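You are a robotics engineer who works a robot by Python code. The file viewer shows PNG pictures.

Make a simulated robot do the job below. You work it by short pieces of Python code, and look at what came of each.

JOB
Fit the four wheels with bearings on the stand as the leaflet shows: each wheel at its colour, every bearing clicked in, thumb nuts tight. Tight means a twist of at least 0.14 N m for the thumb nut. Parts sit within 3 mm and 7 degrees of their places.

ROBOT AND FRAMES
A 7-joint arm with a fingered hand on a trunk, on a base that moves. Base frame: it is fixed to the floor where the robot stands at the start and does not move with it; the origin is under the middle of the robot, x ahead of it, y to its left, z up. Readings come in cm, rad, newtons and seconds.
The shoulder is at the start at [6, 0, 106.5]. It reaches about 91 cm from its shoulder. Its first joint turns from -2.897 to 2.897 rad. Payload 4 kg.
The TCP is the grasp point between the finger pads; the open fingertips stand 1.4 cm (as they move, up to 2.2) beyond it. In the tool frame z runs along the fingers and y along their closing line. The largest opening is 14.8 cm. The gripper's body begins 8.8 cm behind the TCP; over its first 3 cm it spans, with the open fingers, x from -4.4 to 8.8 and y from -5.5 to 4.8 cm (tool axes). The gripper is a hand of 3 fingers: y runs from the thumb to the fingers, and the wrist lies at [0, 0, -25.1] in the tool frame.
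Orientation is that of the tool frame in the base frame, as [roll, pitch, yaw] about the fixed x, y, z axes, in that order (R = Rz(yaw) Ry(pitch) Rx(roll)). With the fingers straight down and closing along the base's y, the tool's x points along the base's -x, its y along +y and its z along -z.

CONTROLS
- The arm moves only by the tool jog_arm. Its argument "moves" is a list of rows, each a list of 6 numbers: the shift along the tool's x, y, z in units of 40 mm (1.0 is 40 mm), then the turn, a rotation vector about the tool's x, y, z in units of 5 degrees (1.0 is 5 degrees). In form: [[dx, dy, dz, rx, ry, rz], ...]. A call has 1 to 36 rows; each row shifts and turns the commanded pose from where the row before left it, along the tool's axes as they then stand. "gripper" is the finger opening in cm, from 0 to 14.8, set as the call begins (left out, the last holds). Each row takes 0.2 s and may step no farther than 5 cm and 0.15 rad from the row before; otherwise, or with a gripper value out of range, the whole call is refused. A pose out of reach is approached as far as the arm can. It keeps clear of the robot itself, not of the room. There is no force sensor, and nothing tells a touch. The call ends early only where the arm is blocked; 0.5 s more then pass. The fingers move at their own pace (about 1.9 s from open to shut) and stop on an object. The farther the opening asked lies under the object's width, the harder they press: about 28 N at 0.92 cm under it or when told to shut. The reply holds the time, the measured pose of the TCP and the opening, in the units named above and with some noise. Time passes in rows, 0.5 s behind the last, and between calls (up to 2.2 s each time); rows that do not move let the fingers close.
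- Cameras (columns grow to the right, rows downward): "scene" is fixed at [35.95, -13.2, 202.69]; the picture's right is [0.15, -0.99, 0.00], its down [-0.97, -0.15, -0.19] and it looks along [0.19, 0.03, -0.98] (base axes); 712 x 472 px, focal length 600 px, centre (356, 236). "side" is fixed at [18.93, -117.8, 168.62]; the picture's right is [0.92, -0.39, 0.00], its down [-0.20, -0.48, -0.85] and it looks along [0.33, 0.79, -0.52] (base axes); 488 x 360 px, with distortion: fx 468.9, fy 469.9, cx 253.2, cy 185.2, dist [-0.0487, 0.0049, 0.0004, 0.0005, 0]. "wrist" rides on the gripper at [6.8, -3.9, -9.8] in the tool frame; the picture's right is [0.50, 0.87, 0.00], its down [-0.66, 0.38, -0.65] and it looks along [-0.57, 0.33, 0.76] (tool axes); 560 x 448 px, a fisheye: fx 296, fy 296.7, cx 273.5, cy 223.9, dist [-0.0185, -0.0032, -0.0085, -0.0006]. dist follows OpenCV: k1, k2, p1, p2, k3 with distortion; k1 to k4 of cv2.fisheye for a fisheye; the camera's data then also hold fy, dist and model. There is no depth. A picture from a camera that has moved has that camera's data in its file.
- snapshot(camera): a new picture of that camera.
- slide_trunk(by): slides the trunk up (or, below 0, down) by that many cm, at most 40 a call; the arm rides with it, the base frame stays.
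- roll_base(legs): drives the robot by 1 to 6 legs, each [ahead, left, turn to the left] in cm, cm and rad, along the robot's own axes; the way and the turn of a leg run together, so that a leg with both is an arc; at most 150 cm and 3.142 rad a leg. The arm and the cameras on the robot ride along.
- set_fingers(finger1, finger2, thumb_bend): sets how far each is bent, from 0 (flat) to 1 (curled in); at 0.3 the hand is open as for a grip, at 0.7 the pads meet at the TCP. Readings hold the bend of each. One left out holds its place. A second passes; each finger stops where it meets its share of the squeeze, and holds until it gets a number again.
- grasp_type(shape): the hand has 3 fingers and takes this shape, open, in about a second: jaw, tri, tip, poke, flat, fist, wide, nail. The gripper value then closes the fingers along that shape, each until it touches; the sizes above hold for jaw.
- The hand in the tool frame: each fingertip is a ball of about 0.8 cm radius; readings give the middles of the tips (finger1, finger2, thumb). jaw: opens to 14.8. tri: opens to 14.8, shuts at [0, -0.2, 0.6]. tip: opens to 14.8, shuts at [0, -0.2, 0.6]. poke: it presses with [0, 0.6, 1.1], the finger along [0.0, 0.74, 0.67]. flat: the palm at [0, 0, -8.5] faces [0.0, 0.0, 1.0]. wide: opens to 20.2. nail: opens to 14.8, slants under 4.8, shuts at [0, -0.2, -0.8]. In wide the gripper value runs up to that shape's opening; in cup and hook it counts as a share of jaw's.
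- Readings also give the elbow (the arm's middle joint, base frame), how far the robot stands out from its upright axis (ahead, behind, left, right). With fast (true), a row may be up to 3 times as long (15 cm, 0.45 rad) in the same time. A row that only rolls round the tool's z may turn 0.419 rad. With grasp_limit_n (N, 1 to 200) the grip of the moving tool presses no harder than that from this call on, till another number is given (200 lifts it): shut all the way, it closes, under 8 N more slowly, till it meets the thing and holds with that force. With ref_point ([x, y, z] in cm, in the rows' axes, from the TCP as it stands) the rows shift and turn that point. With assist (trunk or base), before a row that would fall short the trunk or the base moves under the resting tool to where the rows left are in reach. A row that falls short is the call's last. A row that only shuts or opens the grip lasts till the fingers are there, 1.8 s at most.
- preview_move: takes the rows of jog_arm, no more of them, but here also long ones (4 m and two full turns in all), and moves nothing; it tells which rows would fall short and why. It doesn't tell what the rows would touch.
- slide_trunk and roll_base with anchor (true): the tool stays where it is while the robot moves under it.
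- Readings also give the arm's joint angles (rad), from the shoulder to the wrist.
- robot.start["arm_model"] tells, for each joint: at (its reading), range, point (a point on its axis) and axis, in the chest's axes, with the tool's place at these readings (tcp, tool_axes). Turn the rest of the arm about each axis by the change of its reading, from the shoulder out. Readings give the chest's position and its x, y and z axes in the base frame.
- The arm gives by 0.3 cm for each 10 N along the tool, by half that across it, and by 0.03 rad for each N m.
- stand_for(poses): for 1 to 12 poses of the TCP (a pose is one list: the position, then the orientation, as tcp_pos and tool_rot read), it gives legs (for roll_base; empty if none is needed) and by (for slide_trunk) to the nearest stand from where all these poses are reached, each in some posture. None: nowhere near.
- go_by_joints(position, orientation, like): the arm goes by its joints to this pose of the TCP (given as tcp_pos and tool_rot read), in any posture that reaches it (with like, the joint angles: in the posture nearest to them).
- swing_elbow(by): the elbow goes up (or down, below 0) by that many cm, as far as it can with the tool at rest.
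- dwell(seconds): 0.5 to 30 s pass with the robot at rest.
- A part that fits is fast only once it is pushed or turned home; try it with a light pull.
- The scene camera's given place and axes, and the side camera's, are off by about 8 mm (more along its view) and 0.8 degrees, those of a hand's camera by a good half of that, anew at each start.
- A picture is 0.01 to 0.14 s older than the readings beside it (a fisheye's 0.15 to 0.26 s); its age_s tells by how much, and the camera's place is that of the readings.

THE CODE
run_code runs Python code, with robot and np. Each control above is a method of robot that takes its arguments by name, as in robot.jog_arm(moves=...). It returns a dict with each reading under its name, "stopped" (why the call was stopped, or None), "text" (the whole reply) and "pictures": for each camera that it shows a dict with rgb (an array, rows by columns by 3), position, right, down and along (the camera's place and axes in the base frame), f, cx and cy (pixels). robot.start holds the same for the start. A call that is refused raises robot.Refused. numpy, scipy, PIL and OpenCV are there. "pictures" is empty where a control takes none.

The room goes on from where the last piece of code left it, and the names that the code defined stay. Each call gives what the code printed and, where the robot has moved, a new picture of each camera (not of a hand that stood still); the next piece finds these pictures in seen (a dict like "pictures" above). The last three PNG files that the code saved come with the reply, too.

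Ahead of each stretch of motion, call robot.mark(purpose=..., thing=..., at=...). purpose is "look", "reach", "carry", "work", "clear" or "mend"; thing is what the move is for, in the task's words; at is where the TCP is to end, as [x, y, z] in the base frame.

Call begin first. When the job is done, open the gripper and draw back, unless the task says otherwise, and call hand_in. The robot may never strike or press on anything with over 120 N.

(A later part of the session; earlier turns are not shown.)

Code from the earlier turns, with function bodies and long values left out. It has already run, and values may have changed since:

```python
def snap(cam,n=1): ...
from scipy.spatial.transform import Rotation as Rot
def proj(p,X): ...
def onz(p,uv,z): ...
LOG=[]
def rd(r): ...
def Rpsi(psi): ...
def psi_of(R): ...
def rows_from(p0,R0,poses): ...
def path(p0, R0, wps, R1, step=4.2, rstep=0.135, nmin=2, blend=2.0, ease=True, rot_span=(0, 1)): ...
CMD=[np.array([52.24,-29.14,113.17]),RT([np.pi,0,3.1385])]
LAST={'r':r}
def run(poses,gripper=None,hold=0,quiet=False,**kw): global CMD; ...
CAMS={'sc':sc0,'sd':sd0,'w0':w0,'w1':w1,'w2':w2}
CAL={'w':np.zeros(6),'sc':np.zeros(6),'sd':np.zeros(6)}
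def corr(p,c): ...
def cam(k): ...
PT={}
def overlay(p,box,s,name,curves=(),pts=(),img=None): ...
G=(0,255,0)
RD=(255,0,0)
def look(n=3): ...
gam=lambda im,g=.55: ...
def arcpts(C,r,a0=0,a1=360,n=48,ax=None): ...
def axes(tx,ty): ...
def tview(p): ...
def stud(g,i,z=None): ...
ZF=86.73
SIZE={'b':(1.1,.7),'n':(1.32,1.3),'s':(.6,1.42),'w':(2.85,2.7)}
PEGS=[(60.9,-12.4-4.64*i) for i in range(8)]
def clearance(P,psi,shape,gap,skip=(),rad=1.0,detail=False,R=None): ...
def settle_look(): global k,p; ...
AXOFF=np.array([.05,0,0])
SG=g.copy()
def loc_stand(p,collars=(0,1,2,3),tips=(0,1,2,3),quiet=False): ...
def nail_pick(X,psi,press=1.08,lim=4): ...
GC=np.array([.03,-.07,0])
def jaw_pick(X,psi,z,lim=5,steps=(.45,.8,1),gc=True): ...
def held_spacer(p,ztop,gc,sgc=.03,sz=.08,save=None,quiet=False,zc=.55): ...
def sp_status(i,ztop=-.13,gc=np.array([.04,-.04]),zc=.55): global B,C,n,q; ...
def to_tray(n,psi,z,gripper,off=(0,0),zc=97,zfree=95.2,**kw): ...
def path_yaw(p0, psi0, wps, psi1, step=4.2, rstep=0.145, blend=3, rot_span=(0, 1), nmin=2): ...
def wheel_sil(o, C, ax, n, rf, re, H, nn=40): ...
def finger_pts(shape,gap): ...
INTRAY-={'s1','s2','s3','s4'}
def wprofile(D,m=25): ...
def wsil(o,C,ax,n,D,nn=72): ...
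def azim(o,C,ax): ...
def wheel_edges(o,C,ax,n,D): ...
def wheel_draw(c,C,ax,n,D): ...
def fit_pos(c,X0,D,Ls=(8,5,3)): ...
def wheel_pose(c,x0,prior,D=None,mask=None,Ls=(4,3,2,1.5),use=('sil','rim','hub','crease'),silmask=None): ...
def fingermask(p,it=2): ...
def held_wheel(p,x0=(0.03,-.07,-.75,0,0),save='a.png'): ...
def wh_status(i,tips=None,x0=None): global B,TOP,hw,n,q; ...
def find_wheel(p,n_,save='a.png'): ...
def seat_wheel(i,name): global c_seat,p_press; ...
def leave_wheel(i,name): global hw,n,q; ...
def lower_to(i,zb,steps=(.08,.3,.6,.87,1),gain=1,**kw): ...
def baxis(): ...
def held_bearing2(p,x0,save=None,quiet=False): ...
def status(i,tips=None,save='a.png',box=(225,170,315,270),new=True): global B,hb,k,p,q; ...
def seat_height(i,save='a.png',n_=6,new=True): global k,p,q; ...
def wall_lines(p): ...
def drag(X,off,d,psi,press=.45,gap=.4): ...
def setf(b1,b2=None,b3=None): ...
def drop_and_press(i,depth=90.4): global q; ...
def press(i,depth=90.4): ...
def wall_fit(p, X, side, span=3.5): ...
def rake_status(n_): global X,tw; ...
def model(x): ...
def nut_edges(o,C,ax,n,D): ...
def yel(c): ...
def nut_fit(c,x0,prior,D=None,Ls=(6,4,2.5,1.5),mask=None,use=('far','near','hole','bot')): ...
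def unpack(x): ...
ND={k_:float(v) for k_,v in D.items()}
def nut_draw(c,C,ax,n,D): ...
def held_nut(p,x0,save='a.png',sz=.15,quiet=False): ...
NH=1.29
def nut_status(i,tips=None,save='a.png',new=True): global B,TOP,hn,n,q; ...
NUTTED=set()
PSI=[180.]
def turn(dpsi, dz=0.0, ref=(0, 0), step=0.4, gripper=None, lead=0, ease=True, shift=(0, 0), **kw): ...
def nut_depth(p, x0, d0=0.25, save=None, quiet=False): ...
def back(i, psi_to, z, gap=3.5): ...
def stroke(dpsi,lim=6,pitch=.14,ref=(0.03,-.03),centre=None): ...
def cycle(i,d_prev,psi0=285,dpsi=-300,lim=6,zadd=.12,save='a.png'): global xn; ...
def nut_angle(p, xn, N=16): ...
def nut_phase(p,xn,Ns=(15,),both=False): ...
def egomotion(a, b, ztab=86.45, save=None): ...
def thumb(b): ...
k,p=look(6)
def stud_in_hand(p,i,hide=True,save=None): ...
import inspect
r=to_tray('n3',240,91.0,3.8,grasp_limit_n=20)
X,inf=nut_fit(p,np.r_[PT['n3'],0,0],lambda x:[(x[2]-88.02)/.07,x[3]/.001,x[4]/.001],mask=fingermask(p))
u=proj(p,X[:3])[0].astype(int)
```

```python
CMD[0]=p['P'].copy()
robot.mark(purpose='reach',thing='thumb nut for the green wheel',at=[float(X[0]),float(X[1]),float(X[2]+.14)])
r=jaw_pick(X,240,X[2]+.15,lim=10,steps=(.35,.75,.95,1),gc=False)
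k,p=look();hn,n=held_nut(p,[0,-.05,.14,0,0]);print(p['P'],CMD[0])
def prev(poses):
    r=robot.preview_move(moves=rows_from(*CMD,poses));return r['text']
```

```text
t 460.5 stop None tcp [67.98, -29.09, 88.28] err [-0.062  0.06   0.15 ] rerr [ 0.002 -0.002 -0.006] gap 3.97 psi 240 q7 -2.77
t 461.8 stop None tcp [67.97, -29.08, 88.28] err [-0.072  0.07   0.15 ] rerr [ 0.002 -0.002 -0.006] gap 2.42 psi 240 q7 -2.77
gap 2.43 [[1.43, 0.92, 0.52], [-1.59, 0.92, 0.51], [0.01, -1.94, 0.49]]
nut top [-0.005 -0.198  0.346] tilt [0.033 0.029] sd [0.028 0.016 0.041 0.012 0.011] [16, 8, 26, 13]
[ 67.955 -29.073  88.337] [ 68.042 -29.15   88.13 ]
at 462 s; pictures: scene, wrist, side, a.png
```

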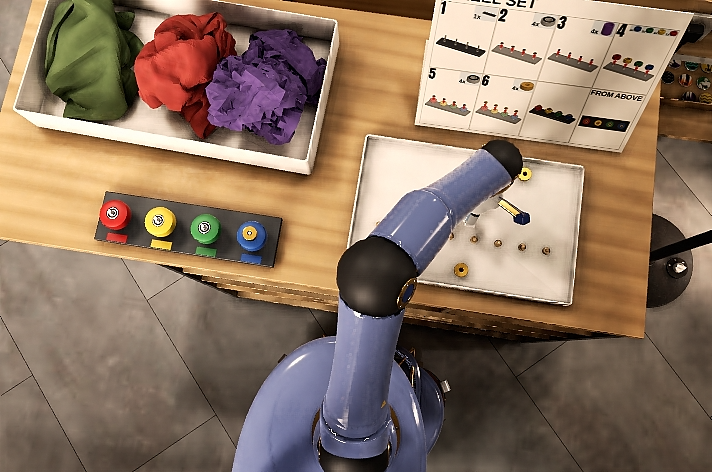

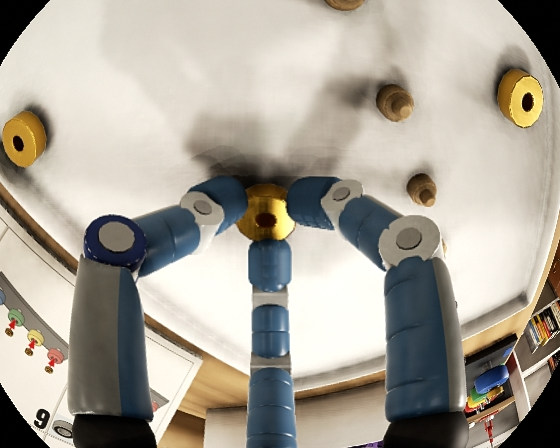

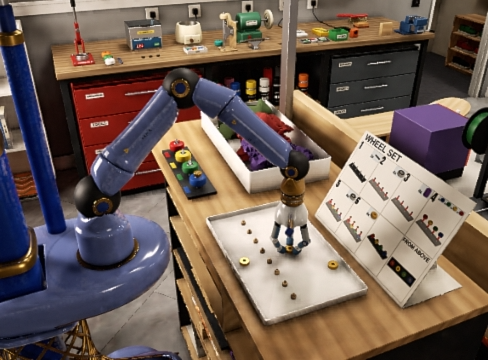

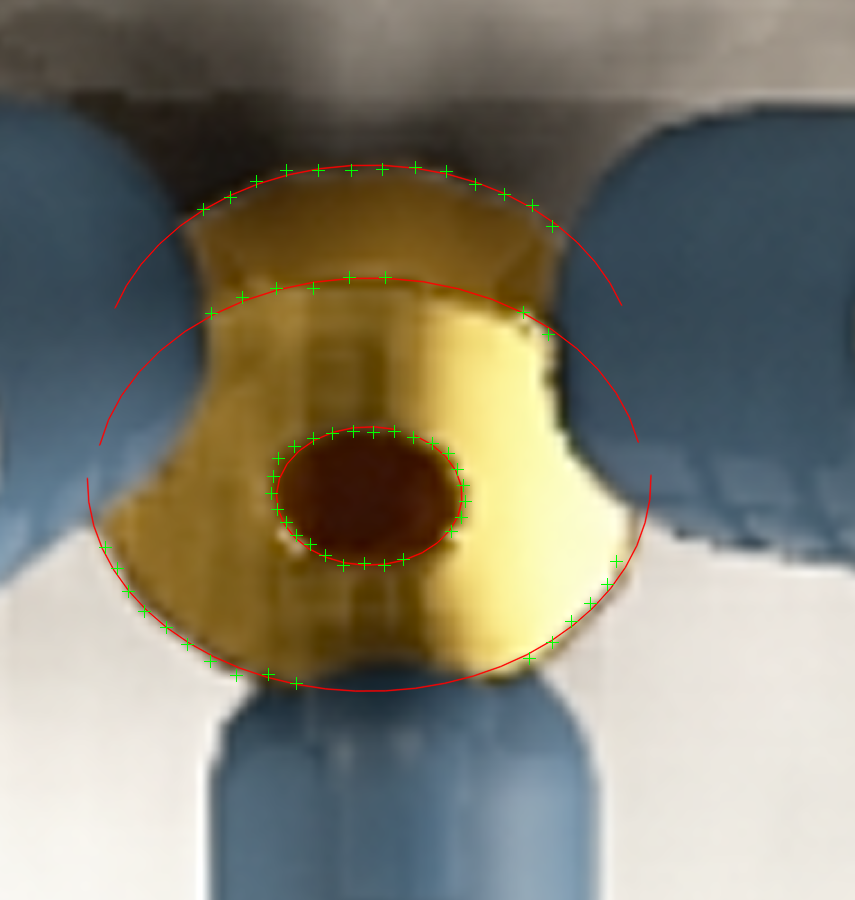

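```python
def stud_path(i,z,psi,bias,lift=(.6,1.4),zc=97):
    c0=CMD[0].copy();S1=stud(SG,i)+AXOFF+np.array(bias)
    ps=[(c0+[0,0,z_],CMD[1]) for z_ in lift];s=ps[-1][0]
    v=S1[:2]-s[:2];v/=np.linalg.norm(v)
    ps+=path(s,CMD[1],[np.r_[s[:2],zc-1.5],np.r_[S1[:2]-6*v,zc],np.r_[S1[:2],zc-.5],np.r_[S1[:2],z+bias[2]]],Rpsi(psi),blend=4,rot_span=(.1,.9))
    return ps
settle_look();hn,n=held_nut(p,hn);print(NH,LAST['r']['finger_gap'],LAST['r']['fingertips'])
for psi_ in (320,330,340):
    off=Rpsi(psi_)@np.r_[hn[:2],0]
    ps=stud_path(1,95.8,psi_,(-off[0],-off[1],0),zc=97.5);print(psi_,len(ps),prev(ps)[:600])
```

```text
nut top [-0.01  -0.19   0.356] tilt [0.041 0.029] sd [0.028 0.016 0.041 0.012 0.011] [16, 7, 26, 13]
1.29 2.43 [[1.43, 0.92, 0.52], [-1.59, 0.92, 0.51], [0.01, -1.94, 0.49]]
320 18 every row is in reach
fingertips at the last pose, as now bent (base frame): [[54.3, 18.8, 95.5], [53.3, 21.6, 95.5], [56.5, 21.0, 95.5]]
330 19 every row is in reach
fingertips at the last pose, as now bent (base frame): [[54.6, 18.7, 95.5], [53.1, 21.3, 95.5], [56.3, 21.3, 95.5]]
340 20 every row is in reach
fingertips at the last pose, as now bent (base frame): [[54.9, 18.7, 95.5], [53.0, 21.0, 95.5], [56.1, 21.6, 95.5]]
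at 463 s; pictures: scene, wrist, side, a.png
```

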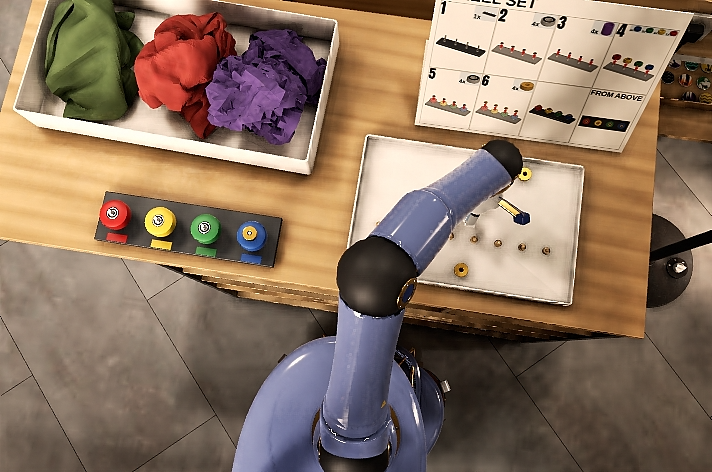

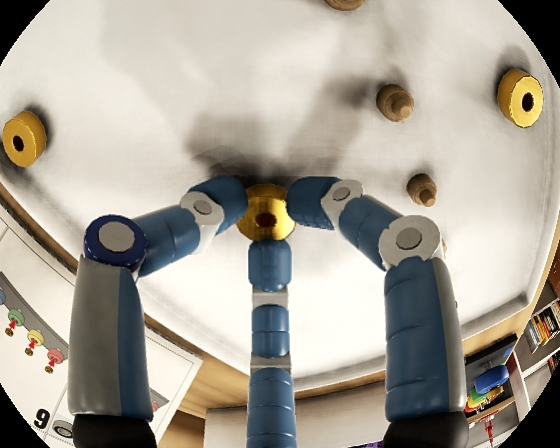

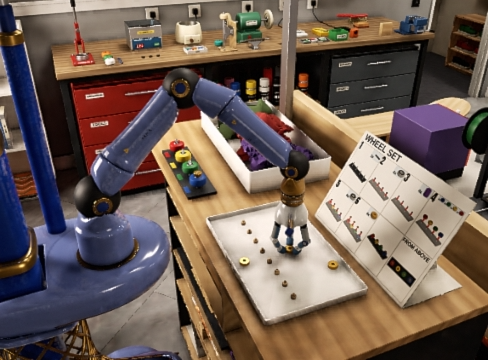

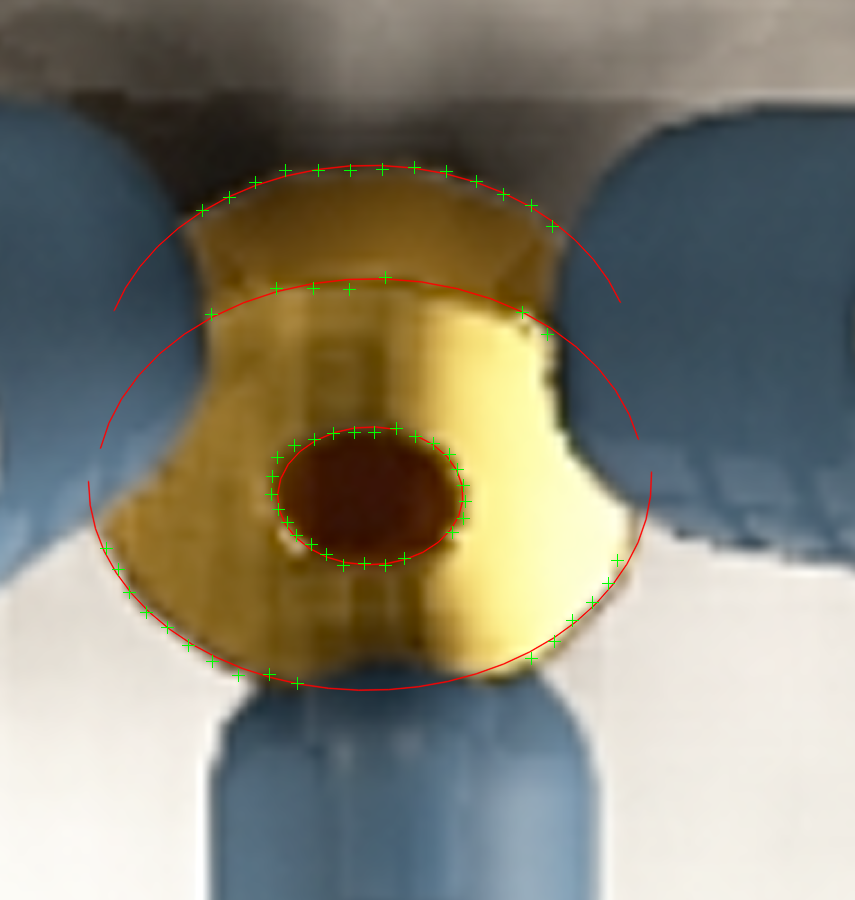

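```python
CMD[0]=CMD[0]+np.array([-.07,.07,.17])
off=Rpsi(330)@np.r_[hn[:2],0]
ps=stud_path(1,95.75,330,(-off[0],-off[1],0),zc=97.5)
robot.mark(purpose='carry',thing='thumb nut for the green wheel',at=[54.7,20.46,94.1])
r=run(ps);PSI[0]=330.;INTRAY.discard('n3')
print(r['joint angles'],r['elbow'])
settle_look();hn,n=held_nut(p,hn,save='b.png')
w,wi=stud_in_hand(p,1,save='a.png');print('P',p['P'],'wheel',w+p['P'],wi['n'],wi['sd'],'stud',stud(SG,1,0)+AXOFF)
print('nut top rel',p['R']@hn[:3],'bottom rel',p['R']@(hn[:3]+NH*n),'wheel rel',w)
```

```text
t 467.1 stop None tcp [54.8, 20.43, 95.73] err [ 0.22   0.077 -0.02 ] rerr [-0.001  0.004 -0.007] gap 0.0 psi 330 q7 -2.929
[-0.935, 0.463, -0.171, 1.681, 0.091, 1.009, -2.929] [33.39, 0.52, 135.15]
nut top [-0.159 -0.178  0.366] tilt [-0.002  0.17 ] sd [0.086 0.035 0.131 0.053 0.033] [4, 1, 0, 4]
P [54.776 20.405 95.638] wheel [54.966 20.471 91.951] [35, 20] [0.011 0.01  0.033 0.004 0.003] stud [54.739 20.457  0.   ]
nut top rel [ 0.075  0.227 -0.366] bottom rel [ 0.178  0.036 -1.638] wheel rel [ 0.19   0.066 -3.687]
at 468 s; pictures: scene, wrist, side, b.png, a.png
```

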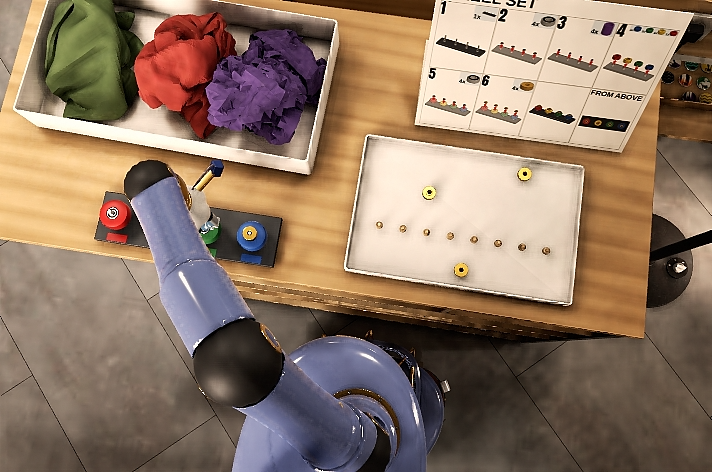

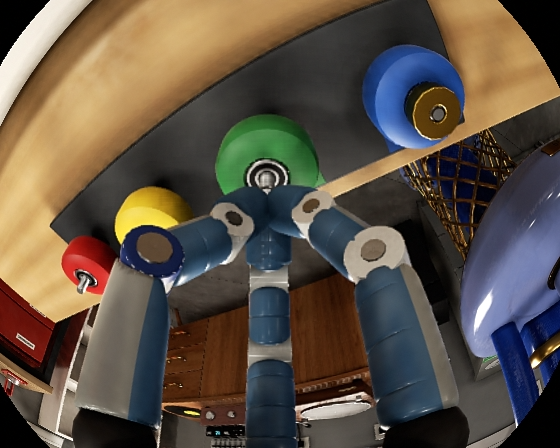

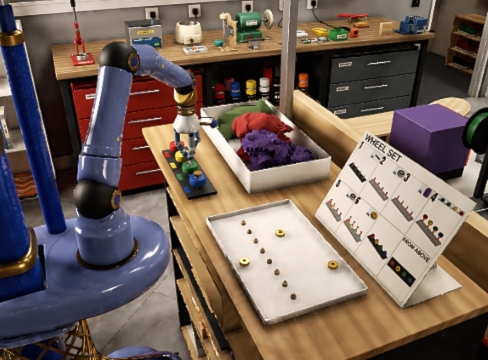

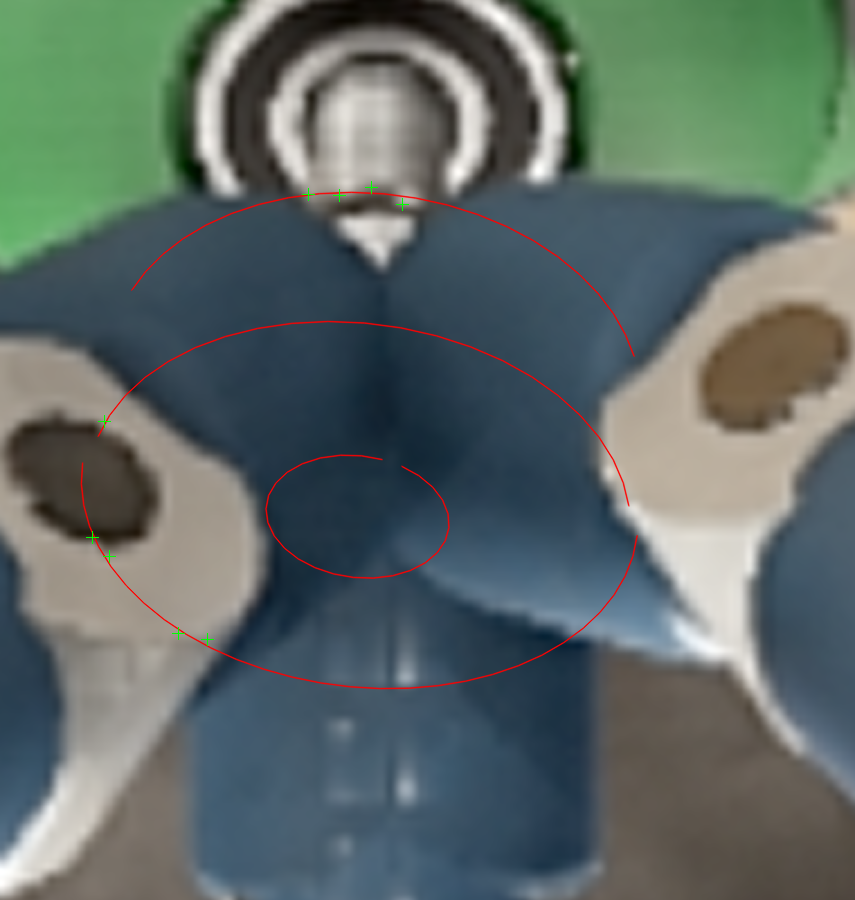

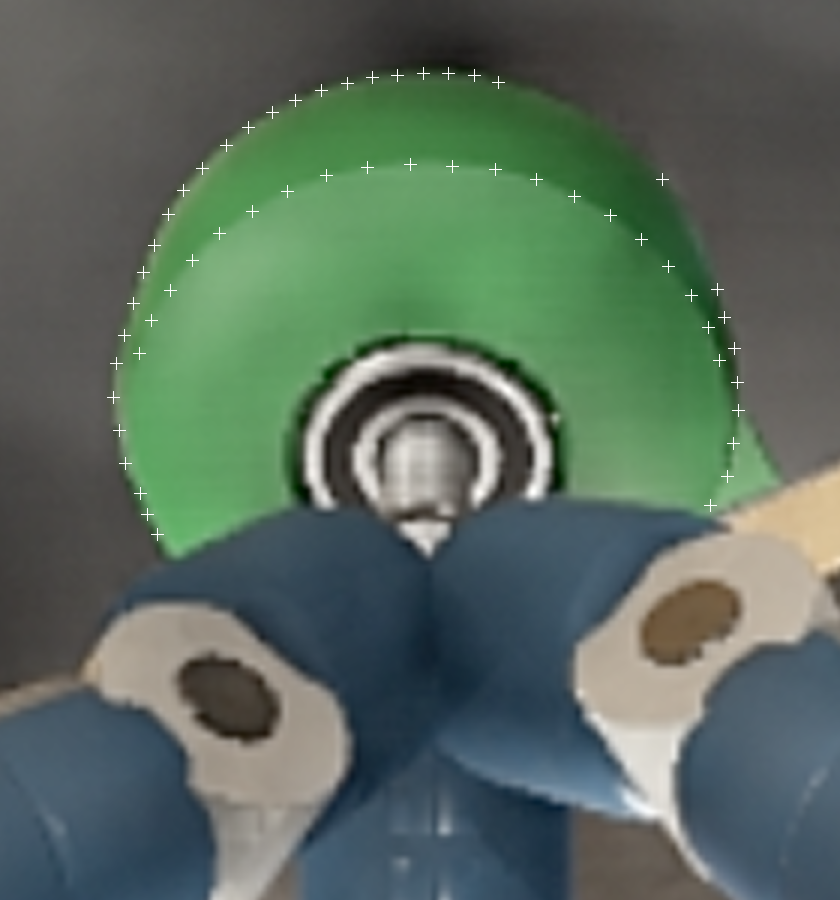

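```python
INTRAY.add('n3')
print([k_ for k_ in CAMS][:60])
from PIL import Image
sc=seen['scene']['rgb'];sd_=seen['side']['rgb']
a=Image.fromarray(sc[160:290,400:550]).resize((900,780),Image.BICUBIC);a.save('a.png')
b=Image.fromarray(sd_[215:280,230:350]).resize((960,520),Image.BICUBIC);b.save('b.png')
print(proj(seen['scene'],np.array([[68.04,-29.15,88.0],PT['n2'],PT['n4']])))
```

```text
['sc', 'sd', 'w0', 'w1', 'w2', 'w3', 'w4', 'w5', 'w6', 'w7', 'w8', 'w9', 'w10', 'w11', 'w12', 'w13', 'w14', 'w15', 'w16', 'w17', 'w18', 'w19', 'w20', 'w21', 'w22', 'w23', 'w24', 'w25', 'w26', 'w27', 'w28', 'w29', 'w30', 'w31', 'w32', 'w33', 'w34', 'w35', 'w36', 'w37', 'w38', 'w39', 'w40', 'w41', 'w42', 'w43', 'w44', 'w45', 'w46', 'w47', 'w48', 'w49', 'w50', 'w51', 'w52', 'w53', 'w54', 'w55', 'w56', 'w57']
[[460.515 201.318]
 [452.544 268.109]
 [515.882 172.532]]
at 468 s; pictures: a.png, b.png
```

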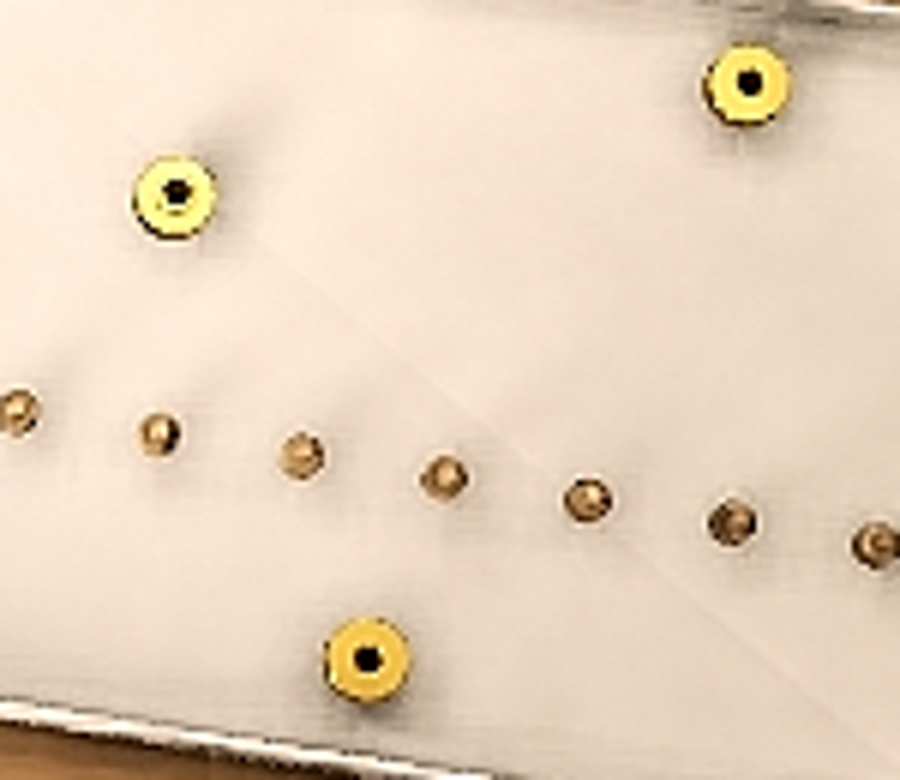

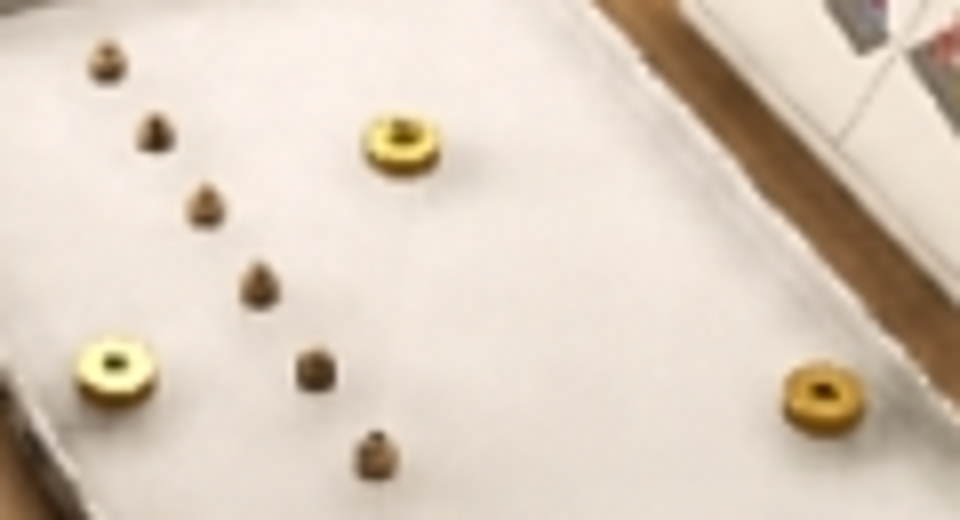

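```python
import types
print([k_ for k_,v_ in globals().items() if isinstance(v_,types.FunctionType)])
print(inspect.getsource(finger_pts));print(GC,ZF,SIZE,PEGS)
seenrows=set()
for d in LOG:
    if 'shape' in d and d.get('fingertips') is not None:
        key=(d['shape'],round(d['finger_gap'],0))
        if key not in seenrows:
            seenrows.add(key);print(d['clock'],d['shape'],d['finger_gap'],d['bend'],d['fingertips'],d['tcp_pos'])
```

```text
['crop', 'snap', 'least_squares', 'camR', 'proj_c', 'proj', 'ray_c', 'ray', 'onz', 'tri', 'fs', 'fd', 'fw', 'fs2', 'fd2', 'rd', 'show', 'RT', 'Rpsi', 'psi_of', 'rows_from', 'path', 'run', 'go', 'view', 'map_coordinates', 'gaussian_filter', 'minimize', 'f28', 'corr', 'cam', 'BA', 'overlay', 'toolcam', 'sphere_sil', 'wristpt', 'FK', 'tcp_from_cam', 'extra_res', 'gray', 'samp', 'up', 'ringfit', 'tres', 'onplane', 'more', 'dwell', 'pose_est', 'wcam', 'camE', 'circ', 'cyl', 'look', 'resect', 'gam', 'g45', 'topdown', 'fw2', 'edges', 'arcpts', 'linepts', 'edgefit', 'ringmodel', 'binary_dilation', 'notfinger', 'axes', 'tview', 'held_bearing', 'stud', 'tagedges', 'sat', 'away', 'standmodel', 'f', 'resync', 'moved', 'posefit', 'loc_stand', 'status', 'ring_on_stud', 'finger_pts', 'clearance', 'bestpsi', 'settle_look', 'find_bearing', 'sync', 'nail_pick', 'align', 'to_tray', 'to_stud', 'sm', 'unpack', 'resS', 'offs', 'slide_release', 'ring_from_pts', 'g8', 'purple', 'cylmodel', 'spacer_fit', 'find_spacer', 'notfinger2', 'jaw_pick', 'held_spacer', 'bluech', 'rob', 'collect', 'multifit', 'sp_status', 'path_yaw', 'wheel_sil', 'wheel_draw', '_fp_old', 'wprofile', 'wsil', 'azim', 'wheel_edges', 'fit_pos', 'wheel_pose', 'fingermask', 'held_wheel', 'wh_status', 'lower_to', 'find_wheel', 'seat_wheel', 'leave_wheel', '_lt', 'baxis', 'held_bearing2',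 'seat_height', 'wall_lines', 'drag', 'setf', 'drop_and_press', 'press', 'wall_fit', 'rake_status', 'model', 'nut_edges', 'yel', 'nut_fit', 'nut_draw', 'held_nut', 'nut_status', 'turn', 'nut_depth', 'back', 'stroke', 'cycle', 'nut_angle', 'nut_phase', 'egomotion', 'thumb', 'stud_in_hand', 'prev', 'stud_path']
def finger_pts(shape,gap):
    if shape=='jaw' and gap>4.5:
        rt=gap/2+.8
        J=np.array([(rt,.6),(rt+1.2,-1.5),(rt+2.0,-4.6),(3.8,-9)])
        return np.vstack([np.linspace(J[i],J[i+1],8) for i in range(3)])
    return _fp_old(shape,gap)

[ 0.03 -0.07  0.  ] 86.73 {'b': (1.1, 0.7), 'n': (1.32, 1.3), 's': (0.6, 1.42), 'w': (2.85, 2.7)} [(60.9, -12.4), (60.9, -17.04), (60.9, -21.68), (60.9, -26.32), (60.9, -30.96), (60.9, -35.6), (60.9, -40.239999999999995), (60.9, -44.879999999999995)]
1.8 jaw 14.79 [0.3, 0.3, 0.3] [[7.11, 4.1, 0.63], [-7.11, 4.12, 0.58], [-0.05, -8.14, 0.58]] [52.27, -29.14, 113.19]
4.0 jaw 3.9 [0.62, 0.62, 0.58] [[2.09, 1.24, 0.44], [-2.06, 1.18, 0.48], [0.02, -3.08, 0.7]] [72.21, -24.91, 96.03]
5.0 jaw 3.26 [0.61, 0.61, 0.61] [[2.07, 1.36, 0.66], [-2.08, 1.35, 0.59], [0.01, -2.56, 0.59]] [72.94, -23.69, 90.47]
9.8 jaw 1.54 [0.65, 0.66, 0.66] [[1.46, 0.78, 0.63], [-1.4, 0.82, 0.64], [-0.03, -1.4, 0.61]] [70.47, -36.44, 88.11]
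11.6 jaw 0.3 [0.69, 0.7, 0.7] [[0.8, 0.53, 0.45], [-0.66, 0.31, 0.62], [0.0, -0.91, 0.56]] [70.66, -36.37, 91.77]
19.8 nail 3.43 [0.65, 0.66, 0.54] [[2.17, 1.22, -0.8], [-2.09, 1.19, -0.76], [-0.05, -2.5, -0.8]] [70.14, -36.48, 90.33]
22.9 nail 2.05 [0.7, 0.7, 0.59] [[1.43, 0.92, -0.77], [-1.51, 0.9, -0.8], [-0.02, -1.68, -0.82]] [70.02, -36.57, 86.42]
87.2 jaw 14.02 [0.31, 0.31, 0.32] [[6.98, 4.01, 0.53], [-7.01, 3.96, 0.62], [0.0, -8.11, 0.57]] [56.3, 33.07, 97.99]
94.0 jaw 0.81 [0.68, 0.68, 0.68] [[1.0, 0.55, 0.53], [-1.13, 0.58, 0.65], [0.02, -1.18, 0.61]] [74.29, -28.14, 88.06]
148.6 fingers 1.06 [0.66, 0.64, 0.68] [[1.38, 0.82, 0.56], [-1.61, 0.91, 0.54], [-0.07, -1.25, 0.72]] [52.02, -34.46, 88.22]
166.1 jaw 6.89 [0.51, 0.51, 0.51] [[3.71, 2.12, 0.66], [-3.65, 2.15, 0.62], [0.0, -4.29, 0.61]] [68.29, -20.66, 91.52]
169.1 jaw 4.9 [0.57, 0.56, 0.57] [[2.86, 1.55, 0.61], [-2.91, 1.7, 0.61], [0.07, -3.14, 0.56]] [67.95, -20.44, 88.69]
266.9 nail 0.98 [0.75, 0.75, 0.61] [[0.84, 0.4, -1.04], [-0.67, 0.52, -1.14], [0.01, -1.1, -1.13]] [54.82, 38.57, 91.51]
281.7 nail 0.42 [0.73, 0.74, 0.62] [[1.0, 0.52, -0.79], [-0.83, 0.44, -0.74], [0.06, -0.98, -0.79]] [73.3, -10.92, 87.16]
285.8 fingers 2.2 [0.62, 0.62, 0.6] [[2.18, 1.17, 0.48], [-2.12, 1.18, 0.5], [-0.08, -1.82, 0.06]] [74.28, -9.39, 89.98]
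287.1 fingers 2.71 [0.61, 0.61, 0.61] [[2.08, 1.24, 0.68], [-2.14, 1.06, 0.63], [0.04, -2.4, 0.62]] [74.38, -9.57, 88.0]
at 468 s; pictures: none, as the robot has not moved
```

```python
ims=[overlay(CAMS[k_],(120,120,430,330),2.9,None,img=gam(CAMS[k_]['rgbf'],.7)) for k_ in('w11','w13')]
Image.fromarray(np.vstack(ims)).save('a.png')
s1=snap('scene',6);s2=snap('side',6)
c1=corr(s1,CAL['sc']);c2=corr(s2,CAL['sd'])
def blob(c,u,r=11):
    a=c['rgbf'][int(u[1])-r:int(u[1])+r+1,int(u[0])-r:int(u[0])+r+1];w=((a[...,0]-a[...,2])>70)|(a.sum(2)<330)
    yy,xx=np.nonzero(w);return np.array([xx.mean()+int(u[0])-r,yy.mean()+int(u[1])-r])
for nm,u,z in(('n2',(461,270),87.7),('n4',(524,174),87.7),('n3',(429,192),87.3)):
    print(nm,onz(c1,blob(c1,u)[None],z),PT[nm])
im1=overlay(c1,(414,177,444,207),15,None);im2=overlay(c2,(265,218,295,248),15,None)
Image.fromarray(np.hstack([im1,im2])).save('b.png')
```

```text
n2 [[ 54.592 -29.284  87.7  ]] [ 54.633 -29.175  88.02 ]
n4 [[ 75.649 -39.425  87.7  ]] [ 75.537 -39.337  88.019]
n3 [[ 69.021 -21.207  87.3  ]] [ 67.927 -29.154  88.011]
at 468 s; pictures: a.png, b.png
```

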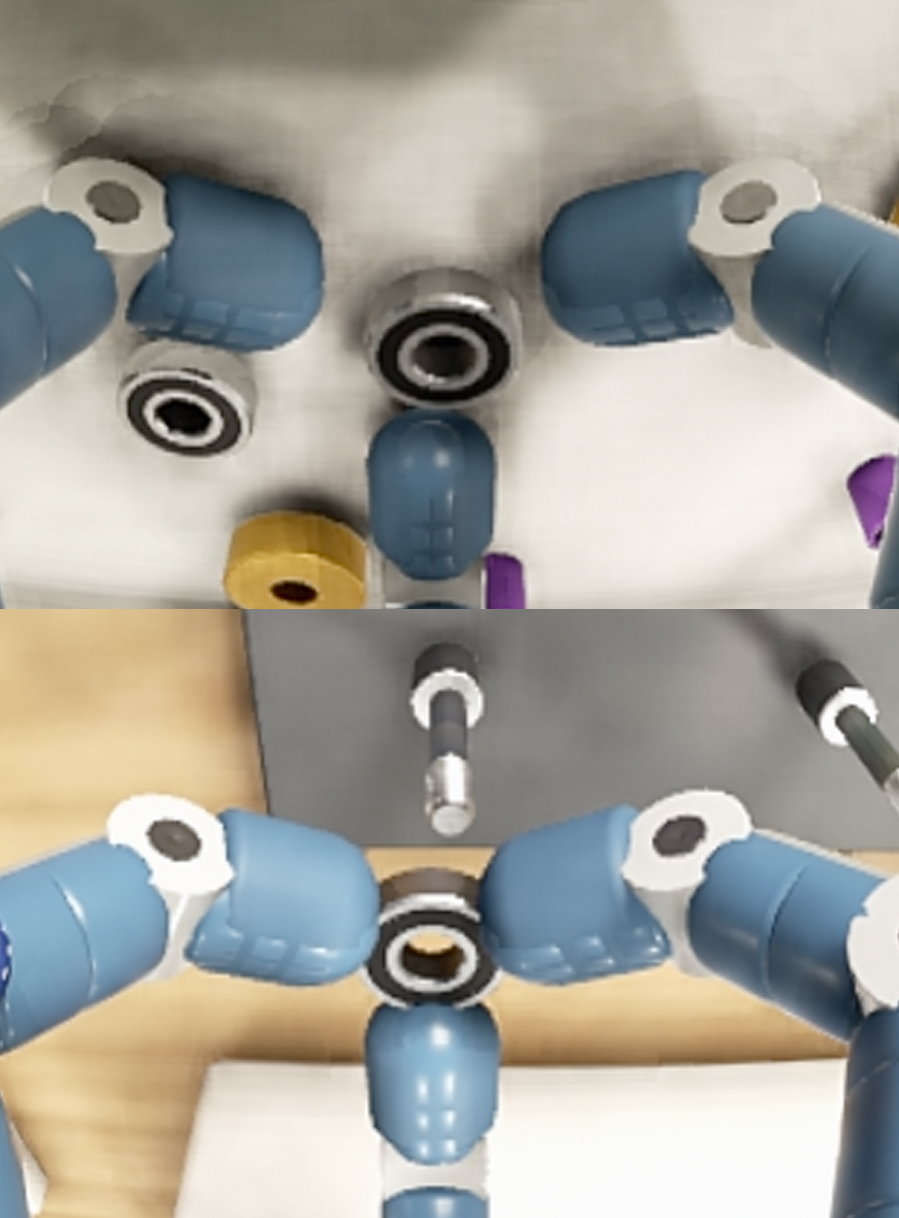

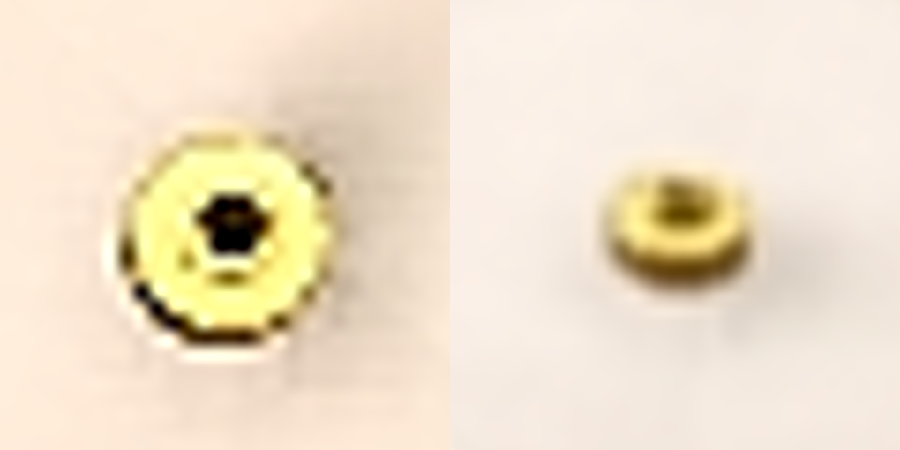

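```python
PT['n3']=np.array([69.0,-21.13,87.56])
robot.mark(purpose='mend',thing='upturned thumb nut',at=[69.0,-21.13,86.4])
r=robot.grasp_type(shape='nail');LOG.append(dict(rd(r),cmd=(CMD[0].copy(),CMD[1].copy())))
CMD[0]=p['P'].copy()
b=PT['n3'][:2];s=CMD[0];v=(b-s[:2])/np.linalg.norm(b-s[:2])
ps=path_yaw(s,330,[np.r_[s[:2]+[0,-3],98],np.r_[60,-8,97],np.r_[b-2*v,92.5],np.r_[b,90.5],np.r_[b,89.2]],150,blend=4,rot_span=(0,.92))
print(len(ps),prev(ps)[:200])
r=run(ps,gripper=3.9,grasp_limit_n=20);PSI[0]=150.
settle_look()
X,inf=nut_fit(p,np.r_[PT['n3'],0,0],lambda x:[(x[2]-87.56)/.07,x[3]/.001,x[4]/.001],mask=fingermask(p),use=('far','near','bot'))
print(X,inf['n'],inf['sd'],'P',p['P'],CMD[0])
u=proj(p,X[:3])[0].astype(int)
overlay(p,(u[0]-45,u[1]-45,u[0]+45,u[1]+45),9,'a.png',img=gam(p['rgbf'],.7),pts=[(e,G) for e in inf['E']],curves=[(proj(p,arcpts(X[:3]+[0,0,.46],r_)[0]),RD) for r_ in(.44,.7)]);
```

```text
25 every row is in reach
fingertips at the last pose, as now bent (base frame): [[68.9, -13.3, 88.6], [75.7, -25.3, 88.6], [62.1, -25.2, 88.6]]
t 474.1 stop None tcp [69.05, -21.53, 89.37] err [ 0.05 -0.4   0.17] rerr [-0.001  0.001 -0.001] gap 3.84 psi 150 q7 -1.147
[ 69.067 -21.06   87.642   0.     -0.   ] [29, 18, 22] [0.017 0.01  0.028 0.001 0.001] P [ 68.977 -21.458  89.397] [ 69.   -21.13  89.2 ]
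at 475 s; pictures: scene, wrist, side, a.png
```

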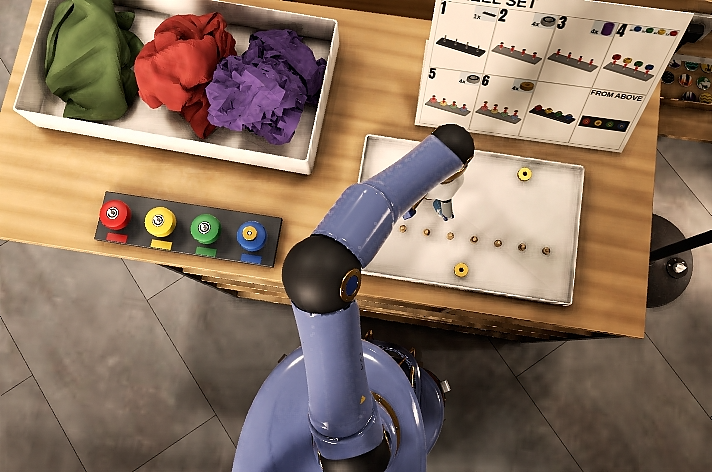

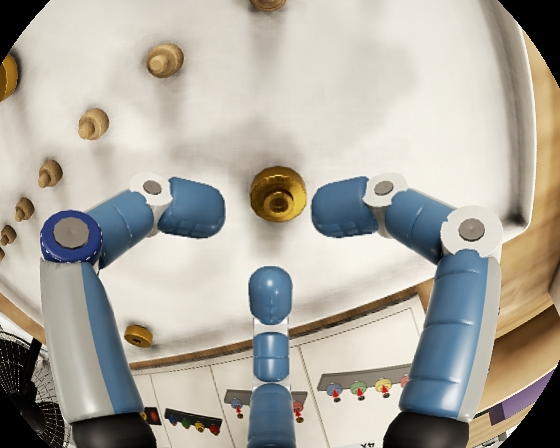

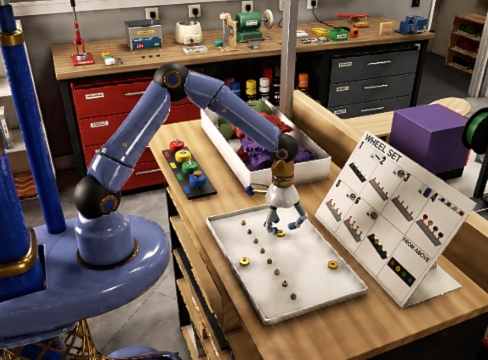

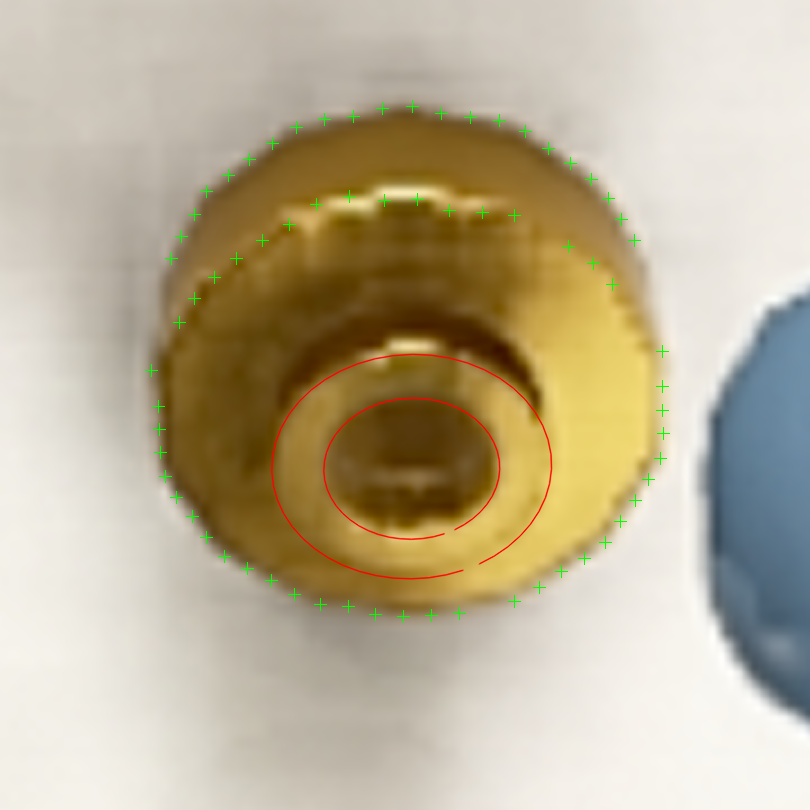

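```python
CMD[0]=p['P'].copy();PT['n3']=X[:3].copy();p_hover=p
robot.mark(purpose='mend',thing='upturned thumb nut',at=[float(X[0]),float(X[1]),86.35])
r=nail_pick(X[:3]-np.r_[(Rpsi(150)@GC)[:2],0],150,press=1.30,lim=5)
print(r['fingertips'],r['tcp_pos'])
k,p=look()
def held_up(p,x0,save='a.png',sz=.15):
    t=tview(p);x0=np.array(x0,float)
    x,inf=nut_fit(t,x0,lambda x:np.r_[(x[:2]-x0[:2])/.2,(x[2]-x0[2])/sz,x[3:5]/.05],mask=fingermask(p),use=('far','near','bot'),D=dict(ND,h=.88))
    ax,n=axes(x[3],x[4]);print('disc top',x[:3],'tilt',x[3:5],inf['sd'],inf['n'])
    overlay(t,(225,175,320,275),9,save,img=gam(p['rgbf'],.7),curves=nut_draw(t,x[:3],ax,n,ND)+[(proj(t,arcpts(x[:3]-.4*n,r_,ax=ax)[0]),(0,255,255)) for r_ in(.44,.67)],pts=[(e,G) for e in inf['E']])
    return x,n
hu,n=held_up(p,[0,-.05,-1.28,0,0]);print(p['P'],CMD[0])
```

```text
t 475.5 stop None tcp [69.01, -20.94, 86.48] err [-0.133  0.111  0.138] rerr [-0.001  0.001 -0.001] gap 3.88 psi 150 q7 -1.175
t 476.2 stop None tcp [68.96, -20.96, 86.43] err [-0.183  0.091  0.088] rerr [-0.003  0.    -0.001] gap 2.95 psi 150 q7 -1.176
gap 2.28
gap 2.32
[[1.64, 0.88, -0.78], [-1.72, 1.05, -0.85], [0.05, -1.87, -0.86]] [69.02, -21.04, 86.41]
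disc top [-0.077 -0.074 -1.079] tilt [-0.012 -0.037] [0.025 0.015 0.032 0.014 0.012] [17, 10, 12]
[ 69.077 -20.937  86.44 ] [ 69.143 -21.051  86.342]
at 477 s; pictures: scene, wrist, side, a.png
```

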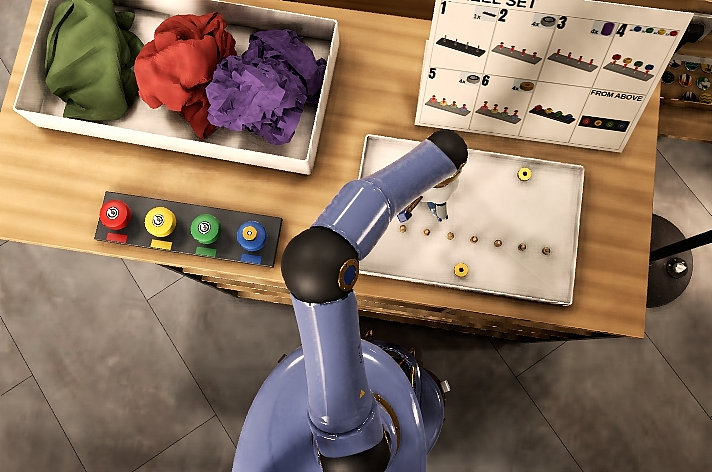

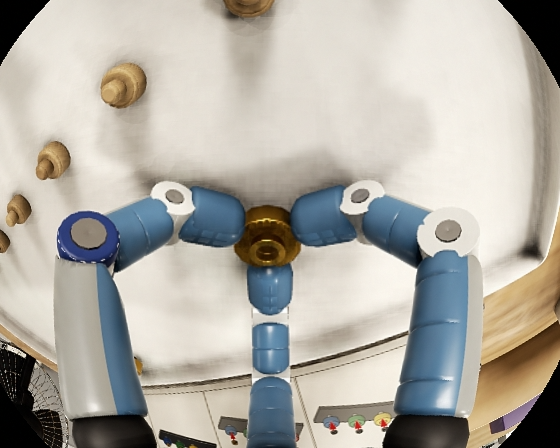

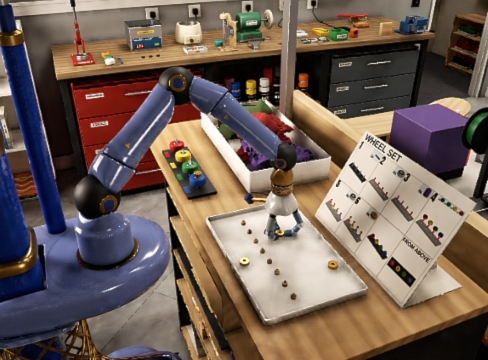

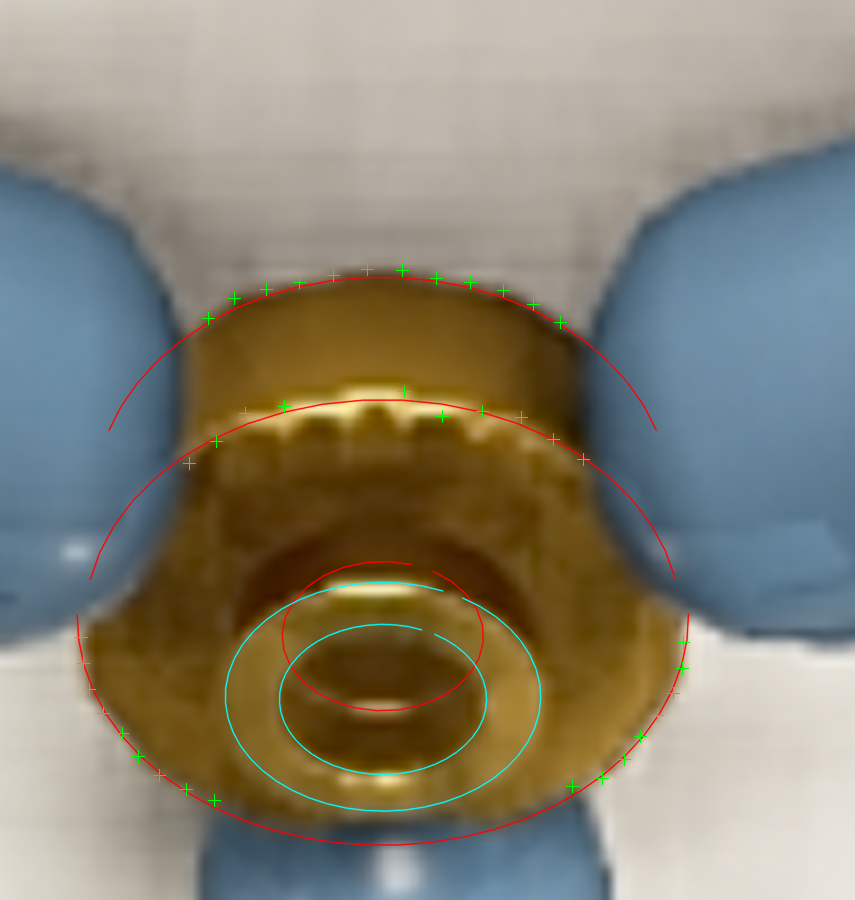

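```python
TH=np.radians(30);RTL=Rot.from_rotvec([TH,0,0]).as_matrix()@Rpsi(150);print(RTL[:,2])
Fc=hu[:3]+.88*n;U=np.array([0,np.cos(TH),np.sin(TH)])
def lean_tcp(yw,zw,s,x=69.1):
    Lw=np.array([x,yw,zw])-s*U;return Lw+1.33*U-RTL@Fc
T=lean_tcp(-7.1,88.12,1.58);print(T)
c0=CMD[0].copy();ps=[(c0+[0,0,z_],CMD[1]) for z_ in(.5,1.2)]
ps+=path(ps[-1][0],CMD[1],[c0+[0,1,3.4],T+[0,-3,2.2],T+[0,-.3,.9]],RTL,step=2.6,blend=2.5,rot_span=(.15,1))
print(len(ps),prev(ps)[:300])
robot.mark(purpose='mend',thing='upturned thumb nut, to lean it on the tray wall',at=[float(x) for x in T])
r=run(ps);settle_look();hu,n=held_up(p,hu,save='b.png');print(p['P'],CMD[0])
Lx=np.linspace(62,76,40)
overlay(p,(200,40,440,400),3,'a.png',img=gam(p['rgbf'],1.2),curves=[(proj(p,np.c_[Lx,np.full(40,y_),np.full(40,z_)]),c_) for y_,z_,c_ in((-7.1,88.12,RD),(-6.7,88.12,(0,0,255)),(-7.1,ZF,G))]);
```

```text
[ 0.     0.5   -0.866]
[69.101 -7.107 87.885]
10 every row is in reach
fingertips at the last pose, as now bent (base frame): [[69.0, -6.1, 90.3], [70.7, -8.5, 89.0], [67.4, -8.5, 89.0]]
t 479.6 stop None tcp [69.21, -7.19, 88.81] err [0.109 0.217 0.025] rerr [-0.004  0.002 -0.003] gap 2.25 psi 153 q7 -1.3
disc top [-0.051 -0.15  -1.123] tilt [-0.001  0.005] [0.028 0.017 0.035 0.014 0.011] [17, 9, 12]
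[69.124 -7.211 88.864] [69.101 -7.407 88.785]
at 480 s; pictures: scene, wrist, side, b.png, a.png
```

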